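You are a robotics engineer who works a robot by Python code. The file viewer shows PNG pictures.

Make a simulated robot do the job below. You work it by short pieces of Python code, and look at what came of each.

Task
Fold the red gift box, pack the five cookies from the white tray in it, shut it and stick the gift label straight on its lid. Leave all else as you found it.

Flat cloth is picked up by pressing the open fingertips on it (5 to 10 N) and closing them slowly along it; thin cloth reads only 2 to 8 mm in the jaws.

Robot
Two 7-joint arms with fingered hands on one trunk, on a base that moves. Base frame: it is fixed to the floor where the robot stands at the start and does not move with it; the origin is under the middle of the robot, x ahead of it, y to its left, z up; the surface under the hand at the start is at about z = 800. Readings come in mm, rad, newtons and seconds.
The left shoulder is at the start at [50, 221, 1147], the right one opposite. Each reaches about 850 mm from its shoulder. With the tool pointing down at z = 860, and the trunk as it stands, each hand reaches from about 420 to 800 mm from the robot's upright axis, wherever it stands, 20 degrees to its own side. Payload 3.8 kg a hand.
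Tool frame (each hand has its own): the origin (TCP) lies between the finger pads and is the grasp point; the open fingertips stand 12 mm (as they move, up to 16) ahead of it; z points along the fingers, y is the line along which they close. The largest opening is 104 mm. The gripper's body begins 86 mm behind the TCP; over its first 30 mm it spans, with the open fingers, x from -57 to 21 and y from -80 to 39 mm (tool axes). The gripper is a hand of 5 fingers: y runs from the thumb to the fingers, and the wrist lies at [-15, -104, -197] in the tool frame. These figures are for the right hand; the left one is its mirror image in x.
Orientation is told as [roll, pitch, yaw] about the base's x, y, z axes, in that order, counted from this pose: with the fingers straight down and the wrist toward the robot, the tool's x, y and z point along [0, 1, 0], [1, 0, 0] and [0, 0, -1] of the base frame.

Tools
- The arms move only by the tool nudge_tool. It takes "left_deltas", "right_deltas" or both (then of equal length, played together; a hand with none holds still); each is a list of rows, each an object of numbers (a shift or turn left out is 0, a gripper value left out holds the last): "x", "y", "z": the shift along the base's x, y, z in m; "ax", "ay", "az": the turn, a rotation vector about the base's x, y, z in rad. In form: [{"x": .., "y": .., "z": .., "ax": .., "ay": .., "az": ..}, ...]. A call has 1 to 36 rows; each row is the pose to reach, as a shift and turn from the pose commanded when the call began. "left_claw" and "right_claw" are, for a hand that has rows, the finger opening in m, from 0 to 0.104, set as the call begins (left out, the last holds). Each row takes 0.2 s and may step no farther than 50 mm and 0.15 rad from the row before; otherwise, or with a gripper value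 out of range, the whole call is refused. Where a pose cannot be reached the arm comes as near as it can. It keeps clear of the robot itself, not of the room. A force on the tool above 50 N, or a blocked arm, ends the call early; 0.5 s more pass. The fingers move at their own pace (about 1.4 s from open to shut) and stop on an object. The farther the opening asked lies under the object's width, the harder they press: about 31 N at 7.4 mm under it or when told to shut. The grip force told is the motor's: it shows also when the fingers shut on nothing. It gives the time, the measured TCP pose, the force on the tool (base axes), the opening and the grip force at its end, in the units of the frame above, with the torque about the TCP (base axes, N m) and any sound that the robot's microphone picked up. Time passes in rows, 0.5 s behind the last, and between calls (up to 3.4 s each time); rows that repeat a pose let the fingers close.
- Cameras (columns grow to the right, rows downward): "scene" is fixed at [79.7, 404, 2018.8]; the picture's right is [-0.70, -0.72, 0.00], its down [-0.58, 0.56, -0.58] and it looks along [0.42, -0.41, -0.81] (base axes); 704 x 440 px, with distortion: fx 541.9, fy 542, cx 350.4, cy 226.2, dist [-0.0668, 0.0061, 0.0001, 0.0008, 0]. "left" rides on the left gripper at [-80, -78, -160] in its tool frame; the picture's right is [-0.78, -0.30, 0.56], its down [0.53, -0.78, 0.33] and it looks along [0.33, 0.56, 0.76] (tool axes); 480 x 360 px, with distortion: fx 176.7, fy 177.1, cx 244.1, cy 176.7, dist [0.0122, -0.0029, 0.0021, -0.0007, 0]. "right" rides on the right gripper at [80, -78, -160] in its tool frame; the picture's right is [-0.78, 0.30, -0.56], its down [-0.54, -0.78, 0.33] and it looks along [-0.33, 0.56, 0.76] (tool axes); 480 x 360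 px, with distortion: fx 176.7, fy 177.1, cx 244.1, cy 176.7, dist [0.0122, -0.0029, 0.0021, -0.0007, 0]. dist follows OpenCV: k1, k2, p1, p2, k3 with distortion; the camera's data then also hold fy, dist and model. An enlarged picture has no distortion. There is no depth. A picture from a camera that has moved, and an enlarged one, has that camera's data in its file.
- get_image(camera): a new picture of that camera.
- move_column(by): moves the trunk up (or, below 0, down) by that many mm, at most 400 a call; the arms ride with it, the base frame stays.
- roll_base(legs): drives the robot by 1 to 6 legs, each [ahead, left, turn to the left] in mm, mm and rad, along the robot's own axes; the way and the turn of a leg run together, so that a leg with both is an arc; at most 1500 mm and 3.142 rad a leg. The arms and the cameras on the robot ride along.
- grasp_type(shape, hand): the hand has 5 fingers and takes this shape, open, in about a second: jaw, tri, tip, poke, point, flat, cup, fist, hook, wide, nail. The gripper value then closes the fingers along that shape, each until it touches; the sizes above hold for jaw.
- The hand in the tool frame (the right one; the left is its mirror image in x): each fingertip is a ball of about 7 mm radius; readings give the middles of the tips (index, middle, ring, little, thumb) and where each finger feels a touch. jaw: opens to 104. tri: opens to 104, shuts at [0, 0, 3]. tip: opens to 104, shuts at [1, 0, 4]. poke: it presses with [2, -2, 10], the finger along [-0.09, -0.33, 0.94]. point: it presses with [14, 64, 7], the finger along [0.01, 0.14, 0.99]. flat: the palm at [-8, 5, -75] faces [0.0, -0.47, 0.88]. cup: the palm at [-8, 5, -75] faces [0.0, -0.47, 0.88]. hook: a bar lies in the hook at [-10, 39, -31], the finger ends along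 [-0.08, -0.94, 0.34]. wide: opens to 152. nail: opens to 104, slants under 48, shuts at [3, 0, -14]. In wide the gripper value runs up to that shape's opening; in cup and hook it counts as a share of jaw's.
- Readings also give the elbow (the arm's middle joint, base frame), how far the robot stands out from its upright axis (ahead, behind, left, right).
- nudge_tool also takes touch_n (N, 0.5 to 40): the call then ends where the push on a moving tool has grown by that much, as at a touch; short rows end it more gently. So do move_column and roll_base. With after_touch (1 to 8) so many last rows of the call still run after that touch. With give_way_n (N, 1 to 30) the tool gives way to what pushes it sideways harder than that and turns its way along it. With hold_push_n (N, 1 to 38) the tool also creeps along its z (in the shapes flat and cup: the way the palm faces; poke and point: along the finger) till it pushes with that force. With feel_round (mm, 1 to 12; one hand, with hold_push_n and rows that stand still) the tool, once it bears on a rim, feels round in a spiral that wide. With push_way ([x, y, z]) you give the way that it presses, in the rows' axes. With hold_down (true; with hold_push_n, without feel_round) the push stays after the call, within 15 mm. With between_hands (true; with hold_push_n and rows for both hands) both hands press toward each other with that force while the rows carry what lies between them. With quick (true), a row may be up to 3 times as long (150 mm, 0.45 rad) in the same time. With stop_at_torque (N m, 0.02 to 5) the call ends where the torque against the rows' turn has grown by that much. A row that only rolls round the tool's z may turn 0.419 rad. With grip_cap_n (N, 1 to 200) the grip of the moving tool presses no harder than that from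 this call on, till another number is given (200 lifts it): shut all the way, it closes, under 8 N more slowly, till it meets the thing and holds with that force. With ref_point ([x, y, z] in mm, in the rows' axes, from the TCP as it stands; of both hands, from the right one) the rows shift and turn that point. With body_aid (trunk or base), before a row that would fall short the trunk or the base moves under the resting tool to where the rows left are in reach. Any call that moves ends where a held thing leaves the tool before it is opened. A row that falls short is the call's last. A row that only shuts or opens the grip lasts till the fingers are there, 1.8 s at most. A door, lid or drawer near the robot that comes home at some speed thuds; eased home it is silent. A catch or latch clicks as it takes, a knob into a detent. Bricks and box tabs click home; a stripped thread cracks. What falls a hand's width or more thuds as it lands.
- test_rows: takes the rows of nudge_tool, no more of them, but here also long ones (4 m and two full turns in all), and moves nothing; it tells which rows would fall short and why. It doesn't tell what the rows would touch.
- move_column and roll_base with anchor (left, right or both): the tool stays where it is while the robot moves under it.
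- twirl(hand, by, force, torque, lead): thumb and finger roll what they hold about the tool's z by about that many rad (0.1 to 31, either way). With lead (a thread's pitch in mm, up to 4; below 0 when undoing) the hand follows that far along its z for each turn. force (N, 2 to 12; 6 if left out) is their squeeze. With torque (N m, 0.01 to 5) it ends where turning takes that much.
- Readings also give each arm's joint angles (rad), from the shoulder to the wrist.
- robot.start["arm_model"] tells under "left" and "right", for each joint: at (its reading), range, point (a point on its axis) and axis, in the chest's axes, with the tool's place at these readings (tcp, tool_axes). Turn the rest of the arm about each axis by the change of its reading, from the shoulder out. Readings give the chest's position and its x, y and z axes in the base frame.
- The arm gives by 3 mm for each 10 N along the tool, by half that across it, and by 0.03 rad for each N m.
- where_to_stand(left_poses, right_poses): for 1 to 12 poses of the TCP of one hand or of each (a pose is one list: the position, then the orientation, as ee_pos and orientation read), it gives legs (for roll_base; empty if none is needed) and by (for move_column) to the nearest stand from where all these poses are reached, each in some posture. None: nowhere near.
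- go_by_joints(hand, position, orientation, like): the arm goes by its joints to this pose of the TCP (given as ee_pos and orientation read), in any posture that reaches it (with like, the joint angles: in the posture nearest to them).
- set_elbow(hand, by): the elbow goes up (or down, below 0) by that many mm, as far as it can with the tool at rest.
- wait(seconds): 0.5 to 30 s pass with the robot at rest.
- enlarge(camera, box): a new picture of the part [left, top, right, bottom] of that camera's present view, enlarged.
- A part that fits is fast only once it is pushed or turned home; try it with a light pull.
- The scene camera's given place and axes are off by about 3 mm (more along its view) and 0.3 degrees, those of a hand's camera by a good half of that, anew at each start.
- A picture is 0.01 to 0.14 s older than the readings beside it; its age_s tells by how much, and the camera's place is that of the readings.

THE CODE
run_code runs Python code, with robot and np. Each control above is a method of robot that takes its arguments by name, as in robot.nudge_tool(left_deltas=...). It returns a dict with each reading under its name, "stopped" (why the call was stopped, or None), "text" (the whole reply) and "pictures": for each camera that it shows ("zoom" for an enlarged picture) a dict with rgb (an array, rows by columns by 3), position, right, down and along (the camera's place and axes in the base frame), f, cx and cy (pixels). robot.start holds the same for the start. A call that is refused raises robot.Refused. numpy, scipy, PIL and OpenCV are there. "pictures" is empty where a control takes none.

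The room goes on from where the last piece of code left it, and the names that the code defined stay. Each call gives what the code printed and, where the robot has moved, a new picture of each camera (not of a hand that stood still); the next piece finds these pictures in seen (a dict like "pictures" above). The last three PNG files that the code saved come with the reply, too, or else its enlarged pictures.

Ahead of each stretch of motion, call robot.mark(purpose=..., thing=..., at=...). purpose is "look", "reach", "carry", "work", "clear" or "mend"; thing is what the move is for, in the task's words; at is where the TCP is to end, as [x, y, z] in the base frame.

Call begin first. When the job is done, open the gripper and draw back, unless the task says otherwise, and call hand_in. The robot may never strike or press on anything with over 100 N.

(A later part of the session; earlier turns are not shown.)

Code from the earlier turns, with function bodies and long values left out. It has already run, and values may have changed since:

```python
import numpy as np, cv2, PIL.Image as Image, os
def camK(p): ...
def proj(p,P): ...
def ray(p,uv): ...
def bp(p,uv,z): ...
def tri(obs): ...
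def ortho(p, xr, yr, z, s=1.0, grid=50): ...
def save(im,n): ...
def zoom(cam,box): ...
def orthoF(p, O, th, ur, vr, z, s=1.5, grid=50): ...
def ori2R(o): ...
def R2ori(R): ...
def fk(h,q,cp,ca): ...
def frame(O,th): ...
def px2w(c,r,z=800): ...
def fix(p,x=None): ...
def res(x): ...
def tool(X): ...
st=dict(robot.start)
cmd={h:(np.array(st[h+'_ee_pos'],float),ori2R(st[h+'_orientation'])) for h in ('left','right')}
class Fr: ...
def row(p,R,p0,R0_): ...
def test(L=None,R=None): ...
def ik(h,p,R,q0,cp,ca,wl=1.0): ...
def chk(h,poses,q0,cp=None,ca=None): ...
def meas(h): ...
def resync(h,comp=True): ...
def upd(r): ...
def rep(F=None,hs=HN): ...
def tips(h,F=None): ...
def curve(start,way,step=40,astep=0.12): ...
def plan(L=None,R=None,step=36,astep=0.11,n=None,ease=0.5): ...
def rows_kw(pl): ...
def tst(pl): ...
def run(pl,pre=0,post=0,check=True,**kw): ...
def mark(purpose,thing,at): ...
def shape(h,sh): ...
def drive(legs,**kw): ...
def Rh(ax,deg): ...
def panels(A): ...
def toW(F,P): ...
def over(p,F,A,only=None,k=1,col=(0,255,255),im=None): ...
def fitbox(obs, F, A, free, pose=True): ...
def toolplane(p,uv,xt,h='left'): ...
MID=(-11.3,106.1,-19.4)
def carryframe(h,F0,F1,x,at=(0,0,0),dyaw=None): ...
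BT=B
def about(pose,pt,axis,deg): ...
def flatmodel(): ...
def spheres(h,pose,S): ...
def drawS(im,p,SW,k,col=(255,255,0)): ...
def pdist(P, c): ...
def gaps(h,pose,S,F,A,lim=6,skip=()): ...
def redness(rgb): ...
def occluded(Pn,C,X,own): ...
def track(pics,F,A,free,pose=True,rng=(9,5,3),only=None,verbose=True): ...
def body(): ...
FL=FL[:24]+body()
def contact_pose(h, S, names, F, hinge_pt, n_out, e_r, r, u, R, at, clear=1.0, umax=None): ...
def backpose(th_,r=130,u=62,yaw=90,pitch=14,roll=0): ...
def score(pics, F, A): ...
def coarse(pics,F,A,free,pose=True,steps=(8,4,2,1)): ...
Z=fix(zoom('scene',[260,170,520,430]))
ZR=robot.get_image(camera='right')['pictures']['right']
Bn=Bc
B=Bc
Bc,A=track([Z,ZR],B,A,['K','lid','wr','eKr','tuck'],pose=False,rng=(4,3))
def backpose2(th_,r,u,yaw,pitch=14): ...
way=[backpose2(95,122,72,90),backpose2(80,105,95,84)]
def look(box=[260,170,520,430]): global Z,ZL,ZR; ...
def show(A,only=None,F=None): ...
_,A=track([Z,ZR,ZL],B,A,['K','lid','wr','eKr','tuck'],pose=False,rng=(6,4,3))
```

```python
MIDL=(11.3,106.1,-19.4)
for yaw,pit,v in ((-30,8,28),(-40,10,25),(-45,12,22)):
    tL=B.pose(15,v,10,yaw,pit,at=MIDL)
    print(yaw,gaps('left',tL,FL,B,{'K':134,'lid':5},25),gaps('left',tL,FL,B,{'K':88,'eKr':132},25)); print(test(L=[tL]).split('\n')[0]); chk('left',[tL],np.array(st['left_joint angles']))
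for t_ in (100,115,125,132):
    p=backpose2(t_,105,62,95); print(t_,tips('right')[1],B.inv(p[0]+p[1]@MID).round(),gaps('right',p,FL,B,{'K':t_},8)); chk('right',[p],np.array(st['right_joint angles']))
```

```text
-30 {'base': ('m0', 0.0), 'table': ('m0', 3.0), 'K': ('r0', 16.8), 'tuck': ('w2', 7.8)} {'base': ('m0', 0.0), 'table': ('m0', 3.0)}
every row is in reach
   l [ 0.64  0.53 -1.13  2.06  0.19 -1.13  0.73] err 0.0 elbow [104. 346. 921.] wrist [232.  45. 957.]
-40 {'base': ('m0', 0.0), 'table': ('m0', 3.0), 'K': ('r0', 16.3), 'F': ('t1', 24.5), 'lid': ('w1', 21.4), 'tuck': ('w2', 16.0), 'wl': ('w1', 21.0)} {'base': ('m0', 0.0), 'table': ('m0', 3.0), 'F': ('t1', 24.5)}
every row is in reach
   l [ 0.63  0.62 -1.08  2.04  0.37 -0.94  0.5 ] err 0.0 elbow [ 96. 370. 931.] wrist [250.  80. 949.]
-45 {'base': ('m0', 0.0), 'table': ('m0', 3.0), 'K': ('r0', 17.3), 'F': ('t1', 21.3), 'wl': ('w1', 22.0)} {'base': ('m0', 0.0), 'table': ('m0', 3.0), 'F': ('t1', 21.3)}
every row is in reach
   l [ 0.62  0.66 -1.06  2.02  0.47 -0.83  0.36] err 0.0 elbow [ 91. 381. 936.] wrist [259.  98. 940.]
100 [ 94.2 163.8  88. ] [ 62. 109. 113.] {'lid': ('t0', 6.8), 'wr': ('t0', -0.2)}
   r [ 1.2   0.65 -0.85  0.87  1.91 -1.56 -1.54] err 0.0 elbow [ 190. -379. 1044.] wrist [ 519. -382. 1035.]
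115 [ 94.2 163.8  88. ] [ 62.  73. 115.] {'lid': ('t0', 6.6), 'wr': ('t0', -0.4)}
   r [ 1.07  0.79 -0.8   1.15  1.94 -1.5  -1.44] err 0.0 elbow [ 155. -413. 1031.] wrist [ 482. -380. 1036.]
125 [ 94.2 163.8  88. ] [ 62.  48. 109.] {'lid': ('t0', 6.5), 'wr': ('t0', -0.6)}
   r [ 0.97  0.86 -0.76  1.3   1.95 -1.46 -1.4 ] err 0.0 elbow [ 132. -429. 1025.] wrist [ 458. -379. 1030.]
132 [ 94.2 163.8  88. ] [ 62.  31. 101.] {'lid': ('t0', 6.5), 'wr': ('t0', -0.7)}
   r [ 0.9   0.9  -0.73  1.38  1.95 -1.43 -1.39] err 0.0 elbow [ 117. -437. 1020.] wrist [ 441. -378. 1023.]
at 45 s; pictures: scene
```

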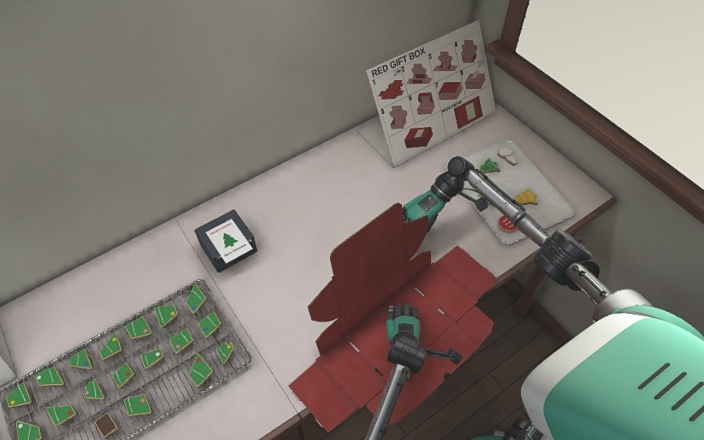

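```python
resync('left')
tL=B.pose(20,28,11,-40,10,at=MIDL)
up=B.pose(20,28,52,-40,2,at=MIDL)
mark('mend','red gift box',tL[0])
p0=cmd['left']
run(plan(L=[(p0[0]+np.array([0,0,18]),p0[1]),up],step=20)); rep(hs=['left'])
shape('left','flat'); resync('left')
run(plan(L=[tL],step=18)); rep(hs=['left'])
run({'left':[cmd['left']]*4},hold_push_n=9,hold_down=True,push_way=[0,0,-1],check=False); rep(); print(tips('left'))
look([260,130,520,430]); B,A=track([Z,ZR,ZL],B,A,['K','lid','F'],rng=(6,4,3)); show(A)
```

```text
t 46.6 stopped: None
  left uvw [-42.7 -60.7  23.6] ypr [-39.3  -0.6  -0.1] err [-0.6  3.7 -5.3] F [ 1.1 -0.6 -0.2] M [-0.01, 0.03, 0.02] w 151.5 0.1 q [ 0.86  0.56 -1.11  2.06  0.61 -1.26  0.52]
left flat [[-11.4, 96.7, -23.8], [10.6, 103.5, -16.7], [33.1, 95.5, -22.2], [54.2, 76.0, -36.5], [-50.7, 50.9, -47.2]]
t 48.9 stopped: None
  left uvw [-37.2 -56.1 -24.5] ypr [-40.3  10.2   0.1] err [0.7 0.8 2. ] F [-1.1 -0.2  0.5] M [-0.05, -0.06, -0.02] w 96.3 0.0 q [ 0.7   0.63 -1.14  2.04  0.38 -0.93  0.54]
  | left_touch: [-, [12.2, 110.1, -15.8], -, -, -]
  | right_touch: [-, -, -, -, [49.1, 61.5, -47.4]]
t 50.2 stopped: None
  left uvw [-34.5 -57.  -29.1] ypr [-40.4  11.2   0.2] err [-0.3  0.2  1.6] F [-0.4 -1.3  5.2] M [-0.34, -0.49, -0.02] w 96.3 0.0 q [ 0.68  0.63 -1.14  2.03  0.35 -0.9   0.55]
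  right uvw [192.8 145.4  43.6] ypr [84.8 12.6  0.3] err [ 0.6 -1.2 -3.8] F [ 0.4 -0.5 -0.6] M [-0.01, -0.01, 0.0] w 0.0 0.2 q [ 1.21  0.51 -0.58  0.59  1.61 -1.56 -1.58]
  | left_mean force: [-0.79, 0.68, 3.24]
  | left_touch: [-, [11.8, 109.1, -16.4], -, -, -]
  | right_mean force: [0.0, -0.27, -0.19]
[[ 33.1   3.2  13.5]
 [ 23.3  27.6  10.9]
 [ -0.2  34.   13.7]
 [-32.8  29.3  21.8]
 [ 27.  -48.3  28.4]]
shift [ 0.2 -2.3 -0.9] {'K': 78.2, 'lid': -2.0, 'F': 5.3} n 45 med 1.37
at 50 s; pictures: scene, left, o1.png, o2.png, o3.png
```

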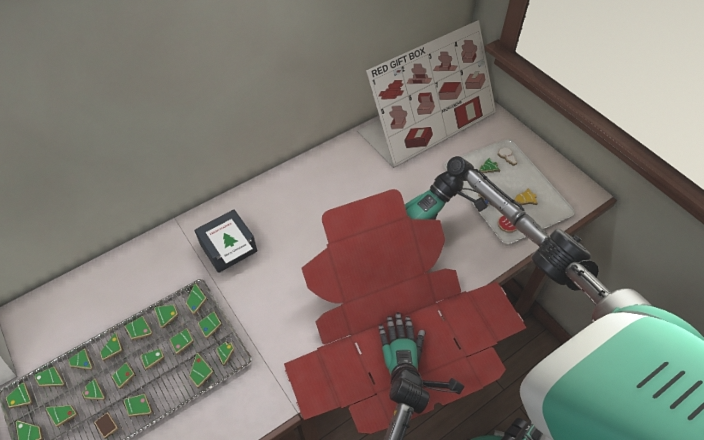

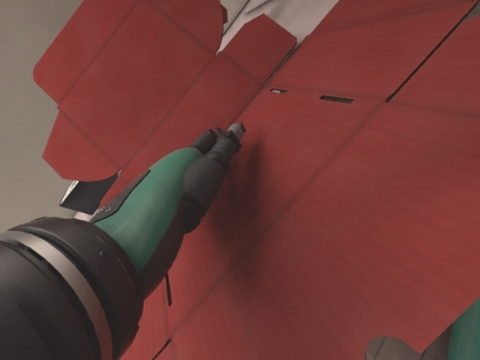

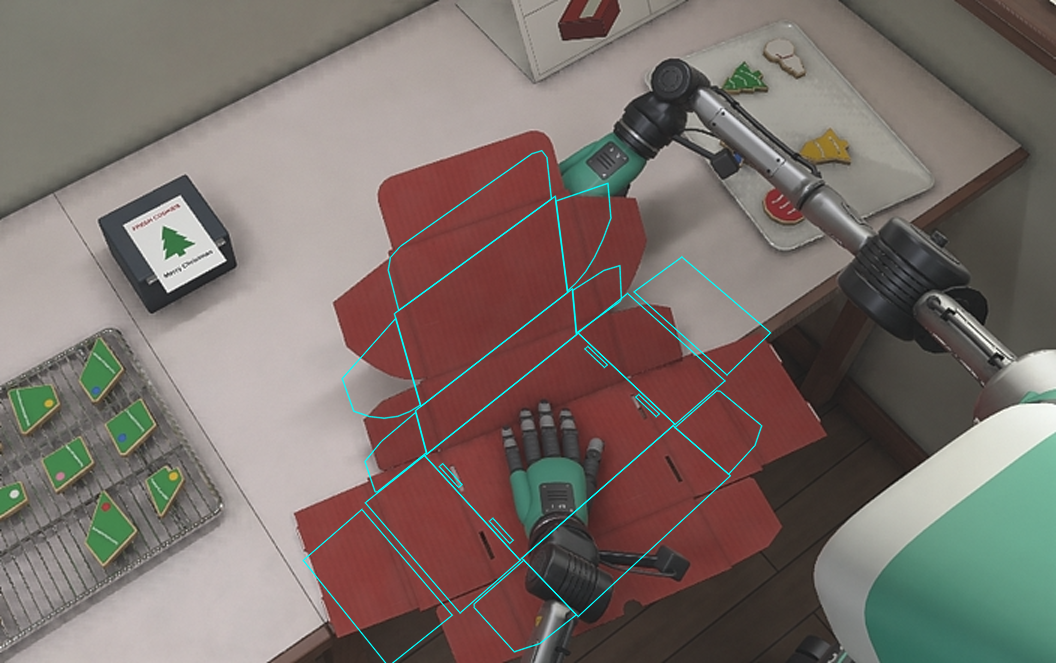

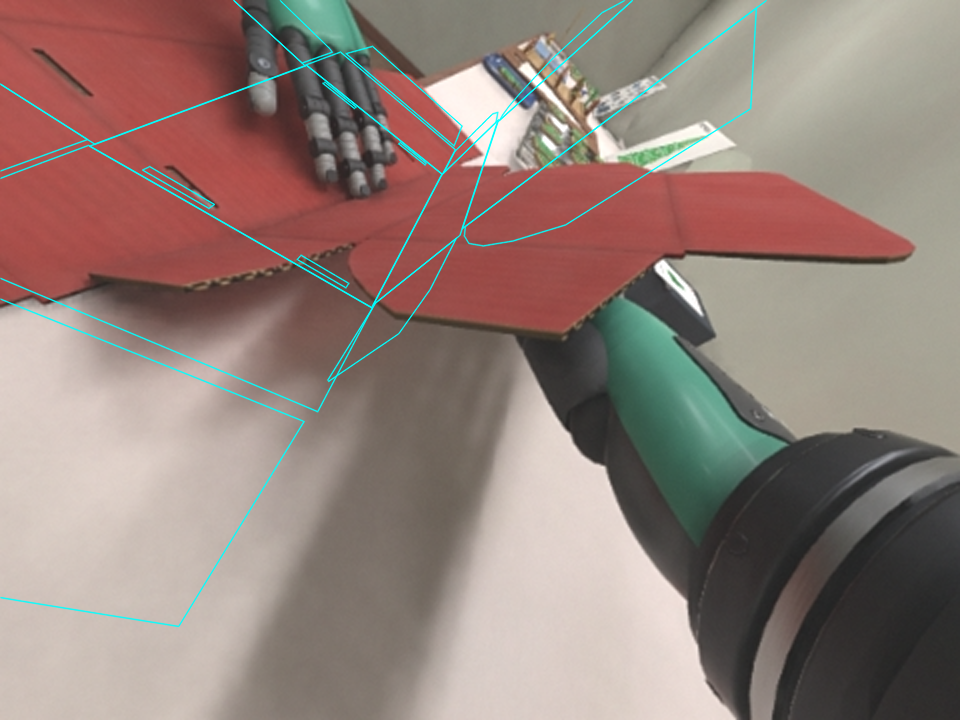

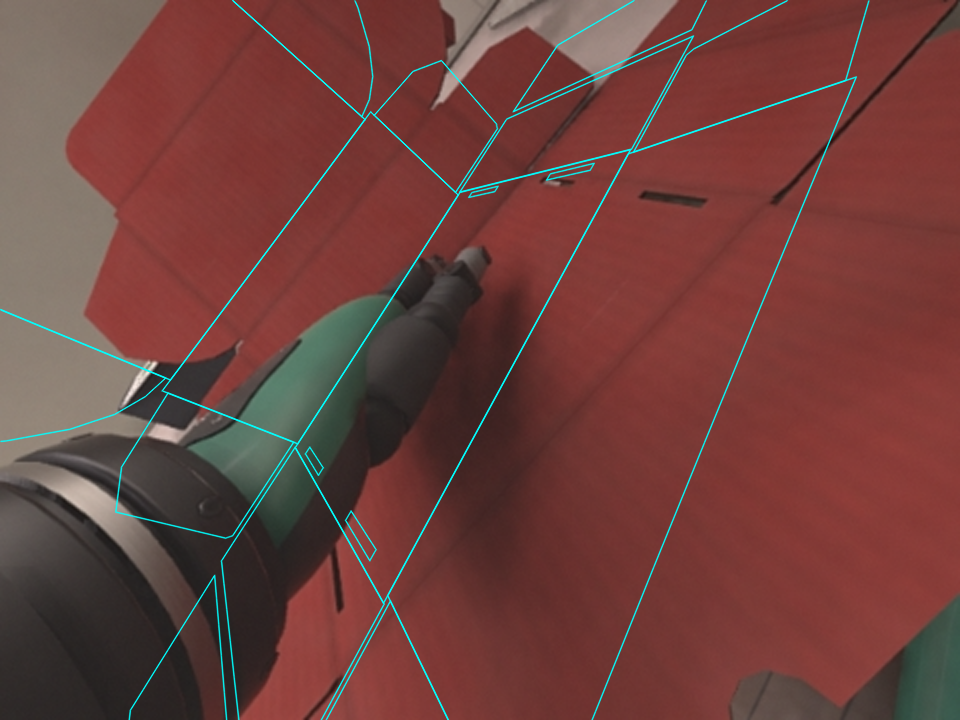

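```python
save(orthoF(Z,BT.o,BT.th,(-330,340),(-260,300),802,1.5),'o1.png')
Bg=Fr(BT.P(-15,-45),BT.th-np.radians(14))
Bg,A=coarse([Z],Bg,{'K':50,'lid':0},['K','lid'])
Bg,A=track([Z,ZR,ZL],Bg,A,['K','lid','F','wr','eKr'],rng=(10,6,4,3)); save(over(Z,Bg,A,k=1.5),'o2.png'); save(over(ZR,Bg,A,k=2),'o3.png')
print(BT.inv(Bg.o),np.degrees(Bg.th-BT.th)); print(tips('left',Bg),tips('right',Bg)); print(gaps('right',meas('right'),FL,Bg,A,15))
```

```text
coarse [-11.2  -5.6   1.5] {'K': np.float64(42.0), 'lid': np.float64(8.0)} 1713.0
shift [ 1.3 -0.2  0. ] {'K': 44.2, 'lid': 3.2, 'F': -1.9, 'wr': -4.5, 'eKr': 2.5} n 347 med 0.92
[-25.96361465 -48.15892729   0.        ] -12.498469365535579
[[ 30.7  59.2  13.5]
 [ 13.3  79.1  10.9]
 [-10.9  77.4  13.7]
 [-40.2  62.3  21.8]
 [ 41.8   8.6  28.4]] [[ 50.9 213.6  88.3]
 [ 35.4 233.1  87.1]
 [ 38.9 257.   88.2]
 [ 58.7 283.2  91.1]
 [100.4 196.1 102. ]]
{'lid': ('t0', 7.5), 'wr': ('t3', 2.5)}
at 50 s; pictures: o1.png, o2.png, o3.png
```

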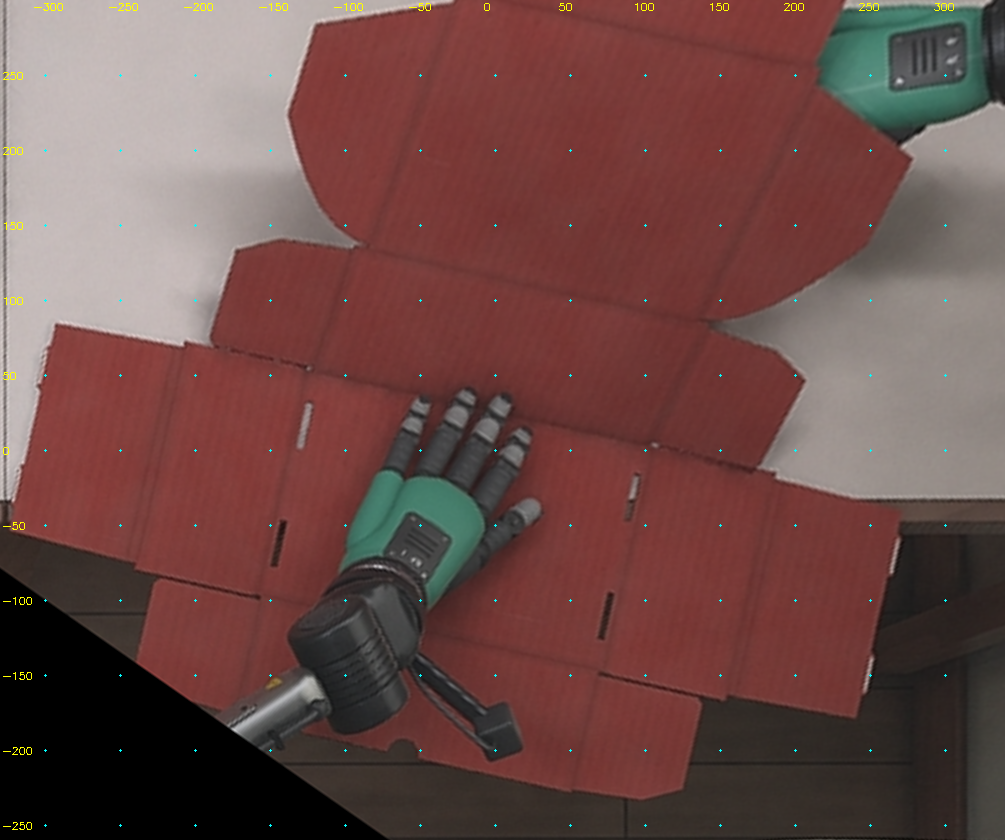

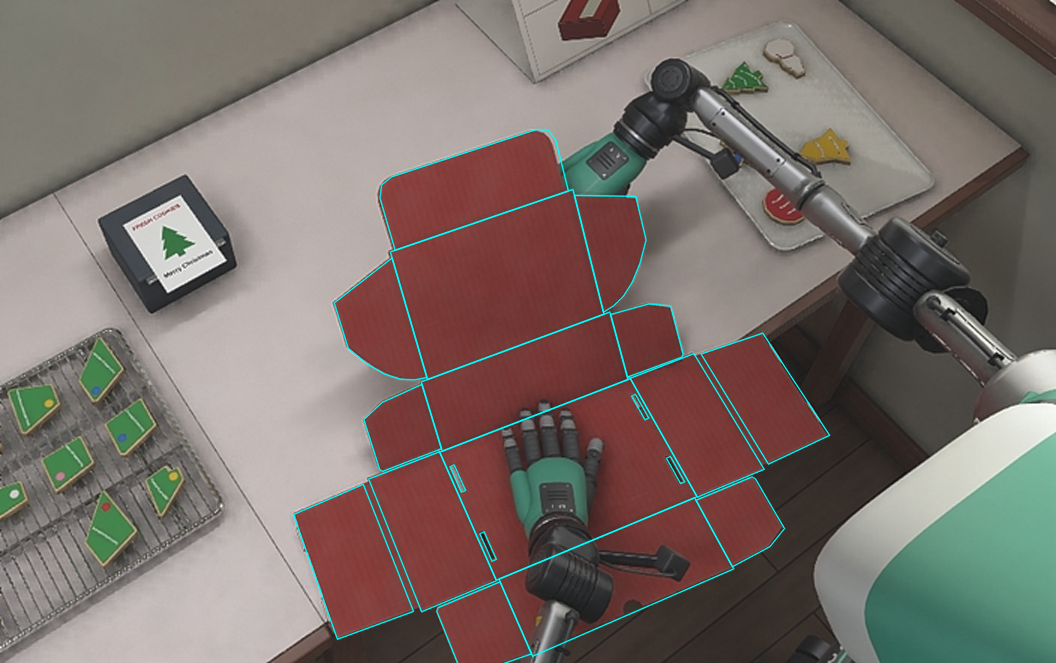

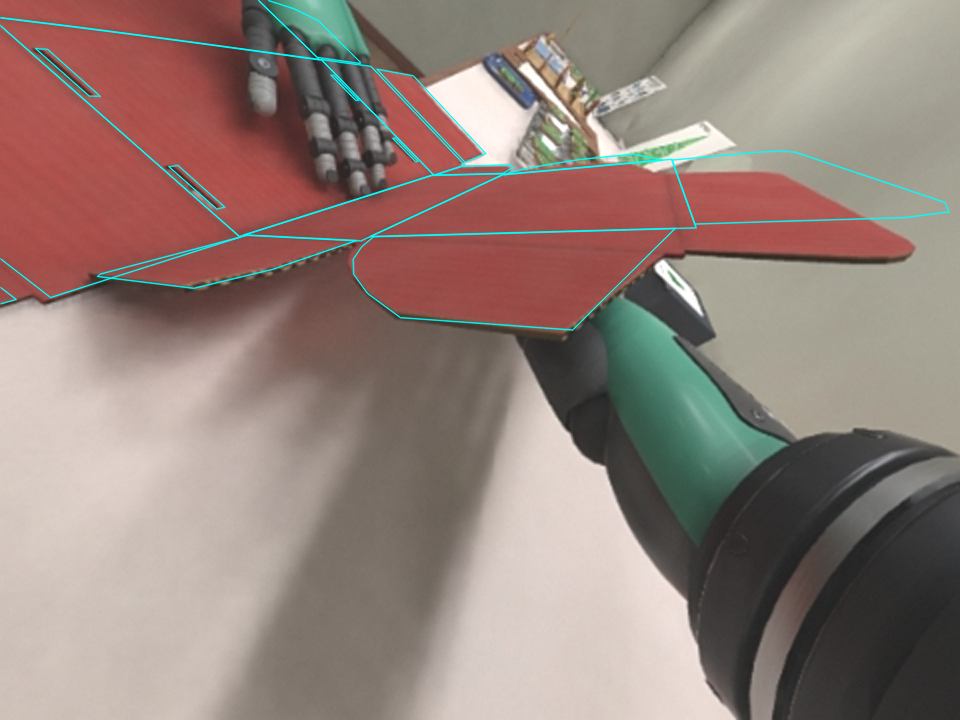

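```python
B=Bg; resync('left'); resync('right'); 
Bn=Fr(BT.P(-18,4),BT.th+np.radians(0.5))
tR=Bn.pose(80,203,24,80,15,at=MID)
print(gaps('right',tR,FL,Bn,{'K':44},10)); 
xs=np.arange(1,10)/9; xs=0.4*xs+0.6*(3*xs**2-2*xs**3)
mark('mend','red gift box',carryframe('left',B,Bn,1)[0])
run(plan(R=[tR],step=25)); rep()
resync('left')
pl={'left':[carryframe('left',B,Bn,x) for x in xs]}
run(pl,pre=0,post=0,hold_push_n=6,push_way=[0,0,-1]); rep(); print(tips('left',Bn))
look([260,130,540,430])
Bg,A=coarse([Z],Bn,{'K':46,'lid':0},['K'])
B,A=track([Z,ZR,ZL],Bg,A,['K','lid','F','wr','eKr'],rng=(10,6,4,3)); show(A); print(BT.inv(B.o),np.degrees(B.th-BT.th)); print(tips('left'))
```

```text
{'eKr': ('t2', 0.2)}
t 52.2 stopped: None
  left uvw [-14.4 -19.6 -34.3] ypr [-21.3  11.7   0.1] err [ 0.3  1.  -3.6] F [-0.5 -2.9  7.3] M [-0.54, -0.71, -0.01] w 96.3 0.0 q [ 0.67  0.63 -1.14  2.02  0.33 -0.87  0.55]
  right uvw [127.4 259.8 -19.5] ypr [93.  14.8 -0.5] err [-2.6  0.3  2.7] F [ 0.6 -0.5  0.6] M [-0.01, 0.0, 0.01] w 0.0 0.1 q [ 1.13  0.45 -0.52  0.47  1.61 -1.35 -1.62]
  | left_touch: [[-11.6, 95.1, -18.9], [10.9, 109.4, -18.1], [32.9, 98.6, -19.3], -, -]
t 54.9 stopped: None
  left uvw [-12.3  29.1 -31.9] ypr [-8.4 11.6  0.1] err [-0.6  0.1  2.6] F [ 0.8 -2.   8.5] M [-0.27, -0.72, -0.12] w 0.0 0.1 q [ 0.67  0.44 -1.09  1.88  0.15 -1.03  0.71]
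  right uvw [127.6 260.  -19.5] ypr [93.  14.9 -0.5] err [-2.5  0.   2.7] F [-0.7  0.1  0.1] M [0.0, 0.01, -0.03] w 0.0 0.0 q [ 1.13  0.45 -0.52  0.47  1.61 -1.35 -1.62]
  | left_touch: [-, [12.7, 105.3, -13.7], [32.6, 94.6, -14.9], -, -]
[[ 29.4  57.9  10.3]
 [ 11.7  75.9   7.2]
 [-11.3  74.6   7.9]
 [-40.5  60.8  19.5]
 [ 40.    7.5  25.9]]
coarse [-12.6   4.2 -14.2] {'K': np.float64(27.0)} 1462.0
shift [-0.7 -0.7  0.7] {'K': 36.5, 'lid': -6.2, 'F': -1.2, 'wr': 1.6, 'eKr': -0.1} n 360 med 0.78
[-31.51188523   7.58934756   0.        ] -13.068264717803725
[[ 29.   62.7  10.3]
 [  7.6  76.1   7.2]
 [-14.5  69.5   7.9]
 [-39.7  49.2  19.5]
 [ 51.1  16.3  25.9]]
at 55 s; pictures: scene, right, left, o1.png, o2.png, o3.png
```

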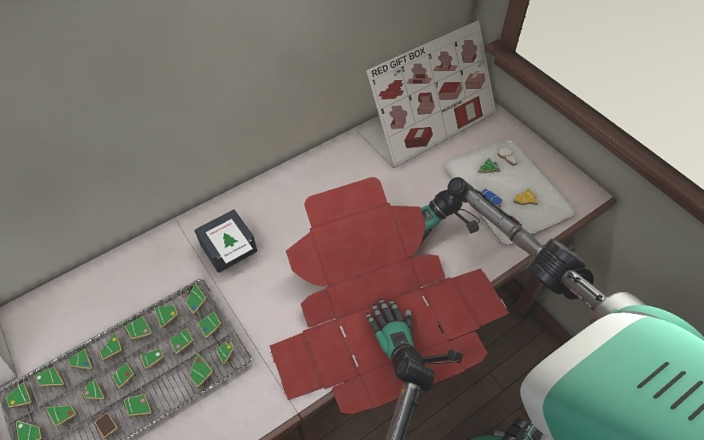

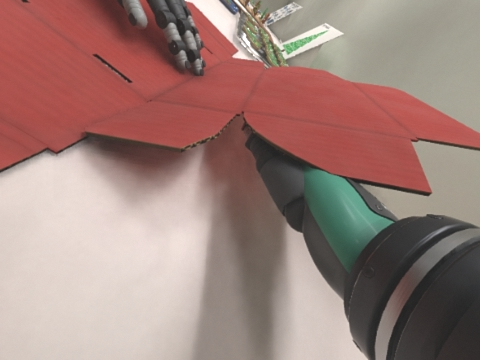

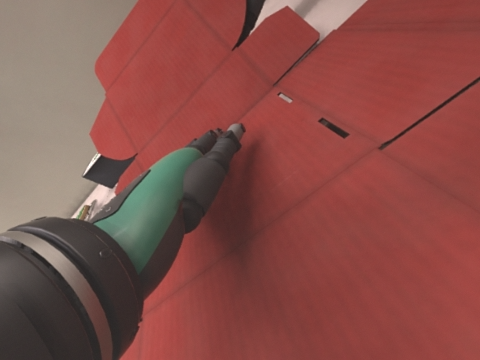

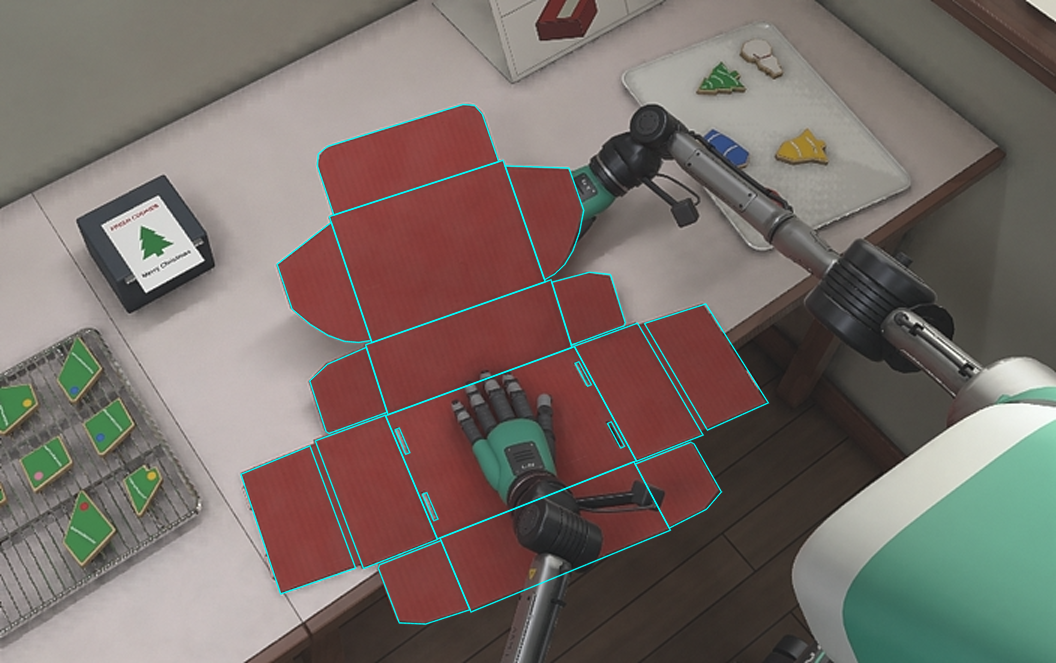

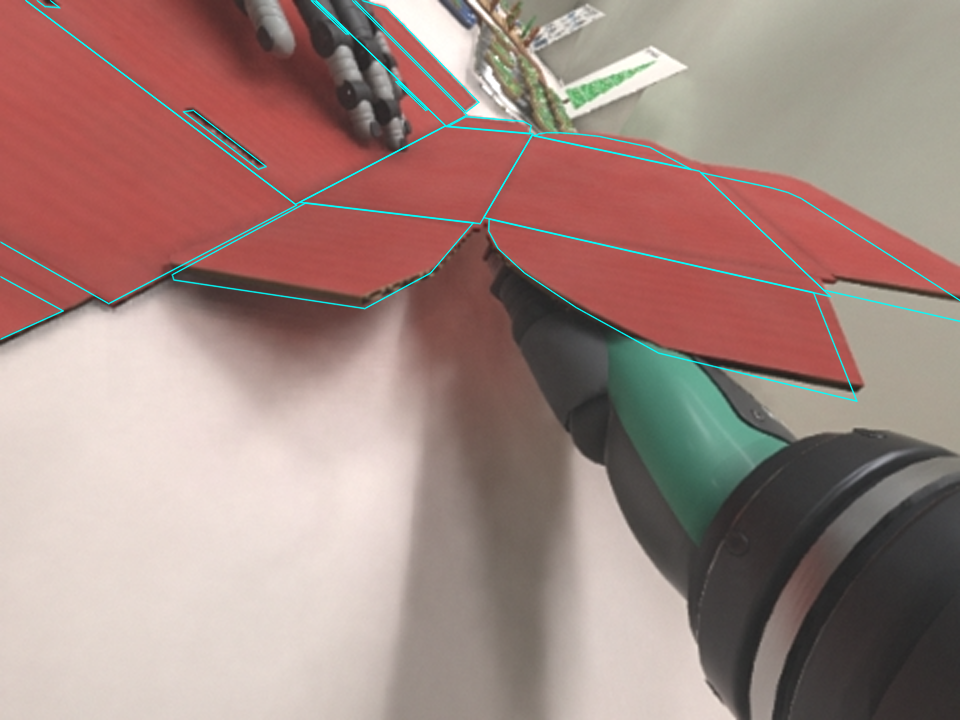

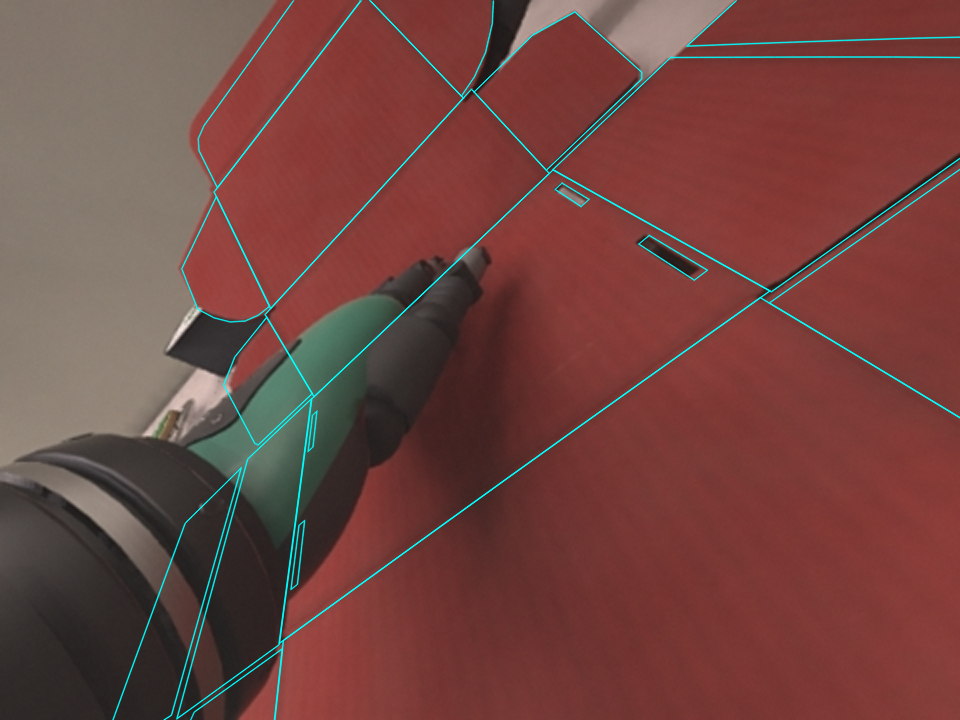

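```python
for u,v,yaw,pit in ((-15,15,-45,18),(-25,20,-50,18),(-30,25,-55,20),(-20,10,-40,20)):
    tL=B.pose(u,v,9,yaw,pit,at=MIDL)
    print(u,v,yaw,gaps('left',tL,FL,B,{'K':152,'lid':5},20)); print(test(L=[tL]).split('\n')[0]); chk('left',[tL],np.array(st['left_joint angles']))
def backpose3(th_,r,u,yaw,pitch,roll):
    t=np.radians(th_); er=np.array([0,np.cos(t),np.sin(t)]); no=np.array([0,np.sin(t),-np.cos(t)])
    return contact_pose('right',FL,lambda n,c:c[0]<185,B,np.array([0,77,1.]),no,er,r,np.array([u,0,0.]),B.R(yaw,pitch,roll),MID)
q0=np.array(st['right_joint angles']); way=[]
for t_,r,yaw,pit,roll in ((45,128,92,14,0),(65,128,95,13,0),(85,124,98,12,5),(105,118,100,10,15),(125,112,100,7,25),(140,108,98,5,28),(152,105,95,4,26)):
    p,n=backpose3(t_,r,58,yaw,pit,roll); way.append(p); print(t_,n,B.inv(p[0]+p[1]@MID).round(),gaps('right',p,FL,B,{'K':t_},4)); q0=chk('right',[p],q0)
```

```text
-15 15 -45 {'base': ('m0', -1.0), 'table': ('m0', 2.0), 'F': ('t1', 11.1), 'K': ('r0', 9.0), 'lid': ('p2', 2.5), 'wl': ('w1', -14.4), 'Sl': ('l1', 7.8), 'tuck': ('cam', 15.6)}
every row is in reach
   l [ 0.65  0.76 -0.94  1.77  1.4  -0.65 -0.68] err 0.0 elbow [ 92. 406. 957.] wrist [338. 191. 913.]
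-25 20 -50 {'base': ('m0', -1.0), 'table': ('m0', 2.0), 'F': ('t1', 11.9), 'K': ('r0', 5.7), 'lid': ('p2', 2.4), 'wl': ('w1', -24.5), 'Sl': ('l1', 7.1), 'eKl': ('l0.5', 12.4), 'eFl': ('t3', 18.5)}
every row is in reach
   l [ 0.81  0.78 -1.08  1.65  1.67 -0.65 -0.91] err 0.0 elbow [117. 409. 979.] wrist [367. 206. 913.]
-30 25 -55 {'base': ('m0', -1.0), 'table': ('m0', 2.0), 'Sl': ('l1', 3.4), 'K': ('l0', 2.6), 'lid': ('p2', 10.3), 'wl': ('w0', -14.3), 'eKl': ('l0.5', 6.9), 'F': ('t2', 10.7), 'eFl': ('t3', 13.2)}
every row is in reach
   l [ 0.85  0.73 -1.09  1.51  1.87 -0.74 -1.16] err 0.0 elbow [129. 397. 978.] wrist [395. 217. 904.]
-20 10 -40 {'base': ('m0', -1.0), 'table': ('m0', 2.0), 'F': ('i1', 7.1), 'K': ('r0', 12.5), 'lid': ('p2', 11.7), 'Sl': ('l1', 4.1), 'eFl': ('p3', 14.9), 'wl': ('w1', 4.2)}
every row is in reach
   l [ 0.6   0.81 -0.96  1.84  1.27 -0.53 -0.53] err 0.0 elbow [ 78. 415. 957.] wrist [313. 191. 904.]
45 t2 [ 58. 211.  48.] {'wr': ('t2', 2.3)}
   r [ 1.04  0.57 -0.55  0.73  1.66 -1.34 -1.46] err 0.0 elbow [ 181. -366. 1009.] wrist [ 503. -421.  969.]
65 t1 [ 58. 185.  92.] {'wr': ('t1', 0.4)}
   r [ 1.03  0.71 -0.64  0.98  1.75 -1.36 -1.32] err 0.0 elbow [ 163. -397. 1018.] wrist [ 492. -413. 1018.]
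85 t0 [ 58. 138. 120.] {'wr': ('t0', 0.1)}
   r [ 1.05  0.82 -0.75  1.17  1.88 -1.41 -1.19] err 0.0 elbow [ 148. -421. 1033.] wrist [ 477. -400. 1049.]
105 t0 [ 58.  77. 123.] {'wr': ('t0', -0.3)}
   r [ 1.07  0.91 -0.86  1.32  2.   -1.47 -1.04] err 0.0 elbow [ 135. -438. 1044.] wrist [ 459. -379. 1055.]
125 i0 [ 58.  23. 100.] {'lid': ('i0', -0.6)}
   r [ 1.03  0.96 -0.93  1.44  2.06 -1.48 -0.91] err 0.0 elbow [ 123. -446. 1042.] wrist [ 440. -357. 1033.]
140 m0 [58. -1. 77.] {'lid': ('m0', -0.8)}
   r [ 0.95  0.99 -0.92  1.53  2.05 -1.43 -0.84] err 0.0 elbow [ 108. -453. 1035.] wrist [ 419. -346. 1013.]
152 m0 [ 58. -12.  57.] {'lid': ('m0', -0.9)}
   r [ 0.82  1.04 -0.84  1.65  1.98 -1.34 -0.78] err 0.0 elbow [  87. -461. 1028.] wrist [ 391. -339. 1001.]
at 55 s; pictures: scene
```

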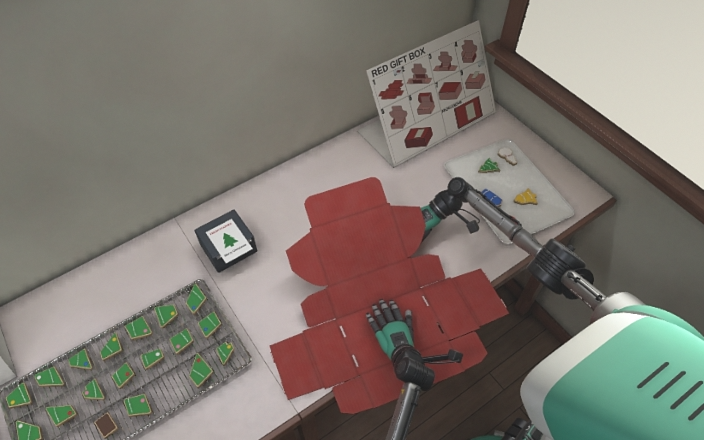

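```python
tL=B.pose(-18,10,3,-34,15,at=MIDL)
print(gaps('left',B.pose(-18,10,9,-34,19,at=MIDL),FL,B,{'K':152,'lid':5},20))
p0=cmd['left']
mark('mend','red gift box',tL[0])
run(plan(L=[(p0[0]+np.array([0,0,16]),p0[1]),B.pose(-12,25,20,-30,14,at=MIDL),tL],step=16)); rep(hs=['left'])
run({'left':[cmd['left']]*2},hold_push_n=9,hold_down=True,push_way=[0,0,-1],check=False); rep(hs=['left']); print(tips('left'))
look([260,130,540,430]); B,A=track([Z,ZR,ZL],B,A,['K','lid','F'],rng=(10,6,4,3)); show(A); print(BT.inv(B.o),np.degrees(B.th-BT.th))
```

```text
{'base': ('m0', -1.0), 'table': ('m0', 2.0), 'F': ('i1', 8.7), 'K': ('r0', 13.5), 'lid': ('w0', 10.3), 'Sl': ('l1', 9.6), 'eFl': ('p3', 16.7), 'wl': ('w0', 7.0), 'tuck': ('w1', 12.1)}
t 57.2 stopped: None
  left uvw [-64.6 -74.9 -40.9] ypr [-33.6  14.3   0.1] err [2.6 0.5 2.3] F [0.9 1.  5.2] M [-0.33, -0.26, 0.0] w 0.0 0.1 q [ 0.78  0.86 -1.17  1.93  0.89 -0.55  0.02]
  | left_touch: [[-12.1, 96.0, -21.5], [11.6, 107.1, -18.6], [32.5, 98.3, -19.8], -, -]
t 58.1 stopped: None
  left uvw [-64.4 -74.4 -41.3] ypr [-33.8  15.    0.2] err [-0.  -0.1  2.3] F [1.9 1.7 8.3] M [-0.52, -0.46, -0.04] w 0.0 0.2 q [ 0.77  0.86 -1.17  1.93  0.89 -0.53  0.02]
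  | left_mean force: [1.73, -1.91, 7.22]
  | left_touch: [[-12.5, 95.9, -20.5], [10.8, 107.0, -16.8], [33.5, 95.9, -19.4], -, -]
  | right_mean force: [-0.06, 0.15, -0.17]
[[ -5.8  -8.5   8.8]
 [-18.6  13.3   7.7]
 [-42.1  17.9   8. ]
 [-74.6   8.6  14. ]
 [ -7.6 -61.   19.1]]
shift [-1.6 -1.8  0. ] {'K': 35.0, 'lid': -1.4, 'F': 2.5} n 491 med 0.86
[-33.50995777   6.17067087   0.        ] -13.057572124315014
at 58 s; pictures: scene, left, o1.png, o2.png, o3.png
```

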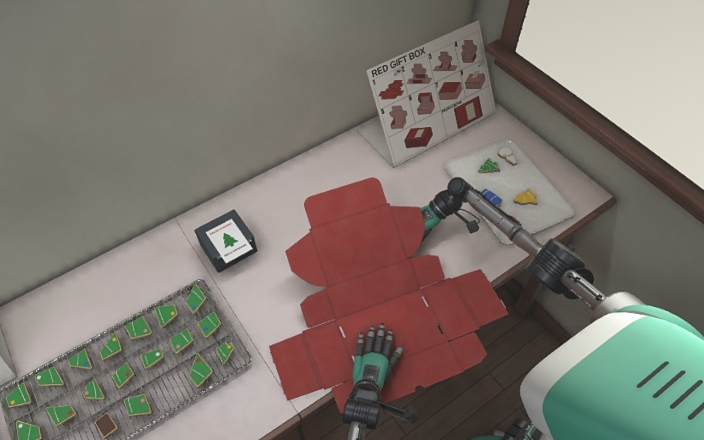

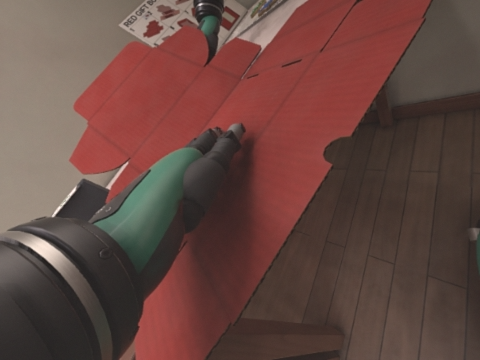

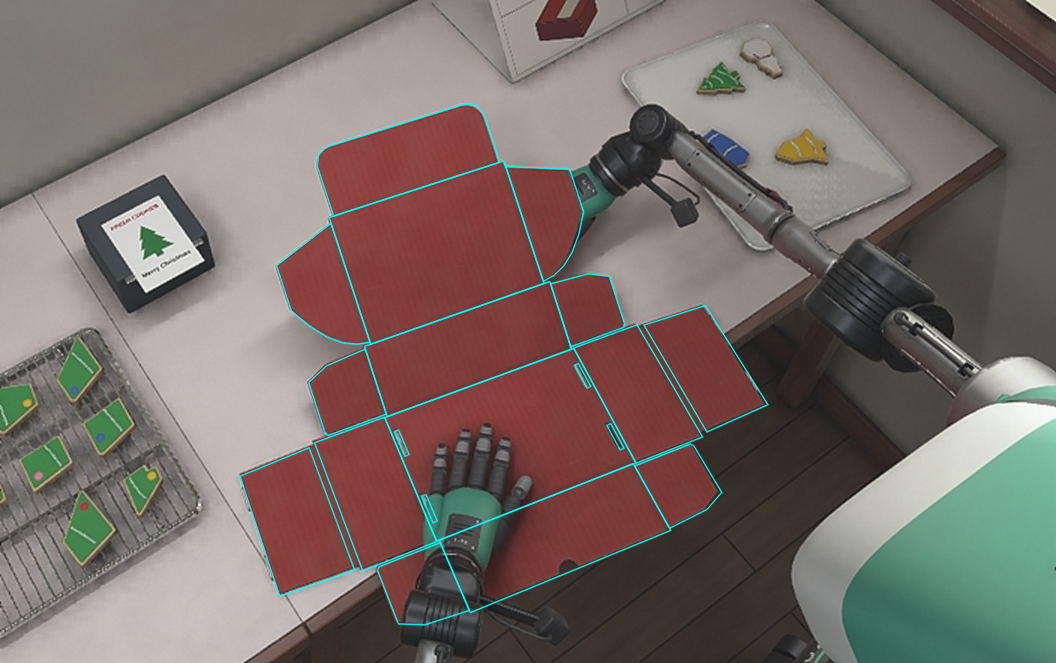

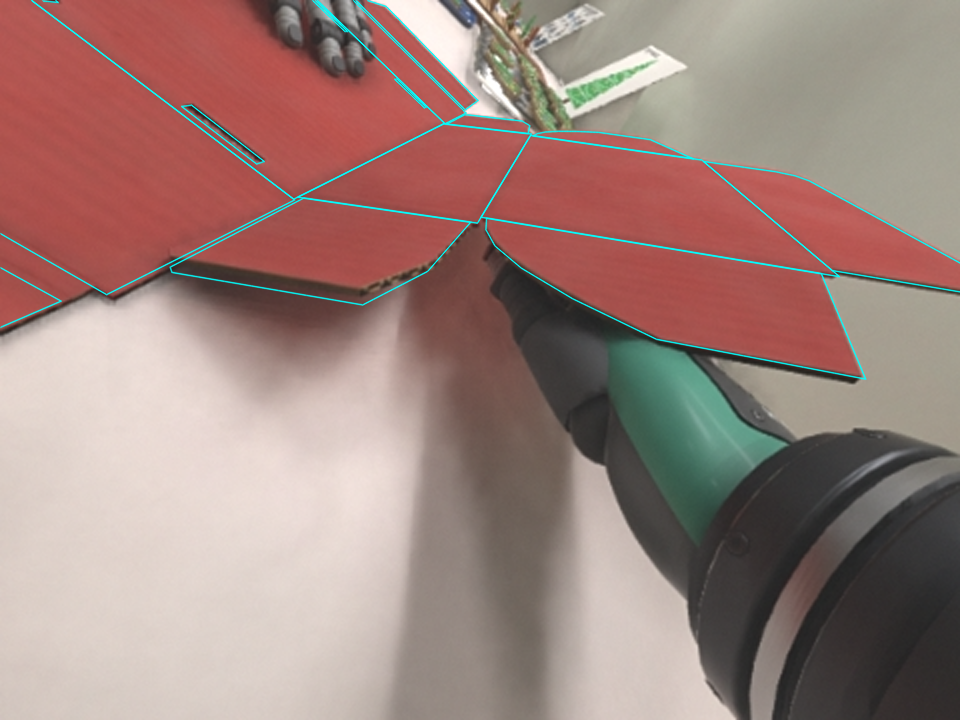

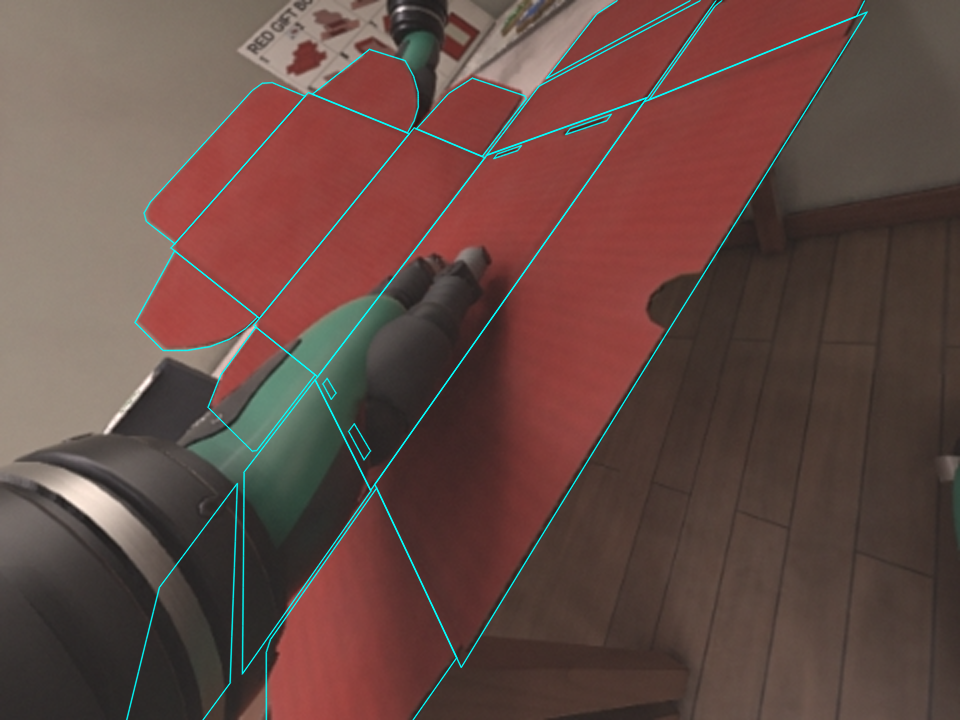

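```python
print(gaps('right',meas('right'),FL,B,A,20))
resync('right')
arc=[(45,128,92,14,0),(65,128,95,13,0),(85,124,98,12,5),(105,118,100,10,15),(125,112,100,7,25),(140,108,98,5,28),(152,105,95,4,26)]
way=[backpose3(t_,r,58,yaw,pit,roll)[0] for t_,r,yaw,pit,roll in arc]
mark('work','red gift box',way[-1][0])
run(plan(R=way,step=24),post=6); rep(); print(tips('left'),tips('right'))
look([260,200,540,440]); 
Bg,A2=track([Z,ZR,ZL],B,{'K':150,'lid':3},['K','lid','tuck'],rng=(10,6,4,3)); show(A2,F=Bg)
```

```text
{'wr': ('p4', 4.8), 'table': ('m0', 17.5), 'K': ('t0', 15.7), 'lid': ('t0', 13.2), 'eKr': ('t1', 15.8)}
t 63.0 stopped: None
  left uvw [-62.5 -72.2 -40.7] ypr [-33.7  15.4   0.2] err [ 0.2 -0.5  2.9] F [-0.9  1.4  8.7] M [-0.6, -0.54, 0.03] w 0.0 0.0 q [ 0.77  0.86 -1.17  1.93  0.89 -0.53  0.02]
  right uvw [159.7 -18.3  43.1] ypr [94.3  6.  25.8] err [4.6 2.9 5.6] F [1.  2.7 9.2] M [0.89, -0.4, -0.26] w 0.0 0.0 q [ 0.63  0.92 -0.54  1.66  1.84 -1.45 -0.74]
  | left_mean force: [0.61, -0.3, 8.99]
  | left_touch: [-, [10.7, 104.7, -16.2], [33.7, 95.6, -18.0], -, -]
  | right_mean force: [2.47, -3.16, 9.39]
  | right_touch: [[10.6, 94.9, -17.1], [-10.1, 107.9, -17.8], [-32.5, 97.1, -19.2], -, -]
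[[ -3.8  -6.2  11.4]
 [-17.7  15.4   6.9]
 [-41.5  19.1   8.9]
 [-73.1  10.5  14.9]
 [ -5.9 -59.   20. ]] [[ 68.5 -25.2  78. ]
 [ 52.9  -6.1  69.5]
 [ 60.3  15.1  60.2]
 [ 81.7  40.5  56.5]
 [111.7 -37.8 107.3]]
shift [-0.6  0.8 -0.2] {'K': 156.3, 'lid': -9.8, 'tuck': 13.1} n 395 med 0.72
at 63 s; pictures: scene, right, o1.png, o2.png, o3.png
```

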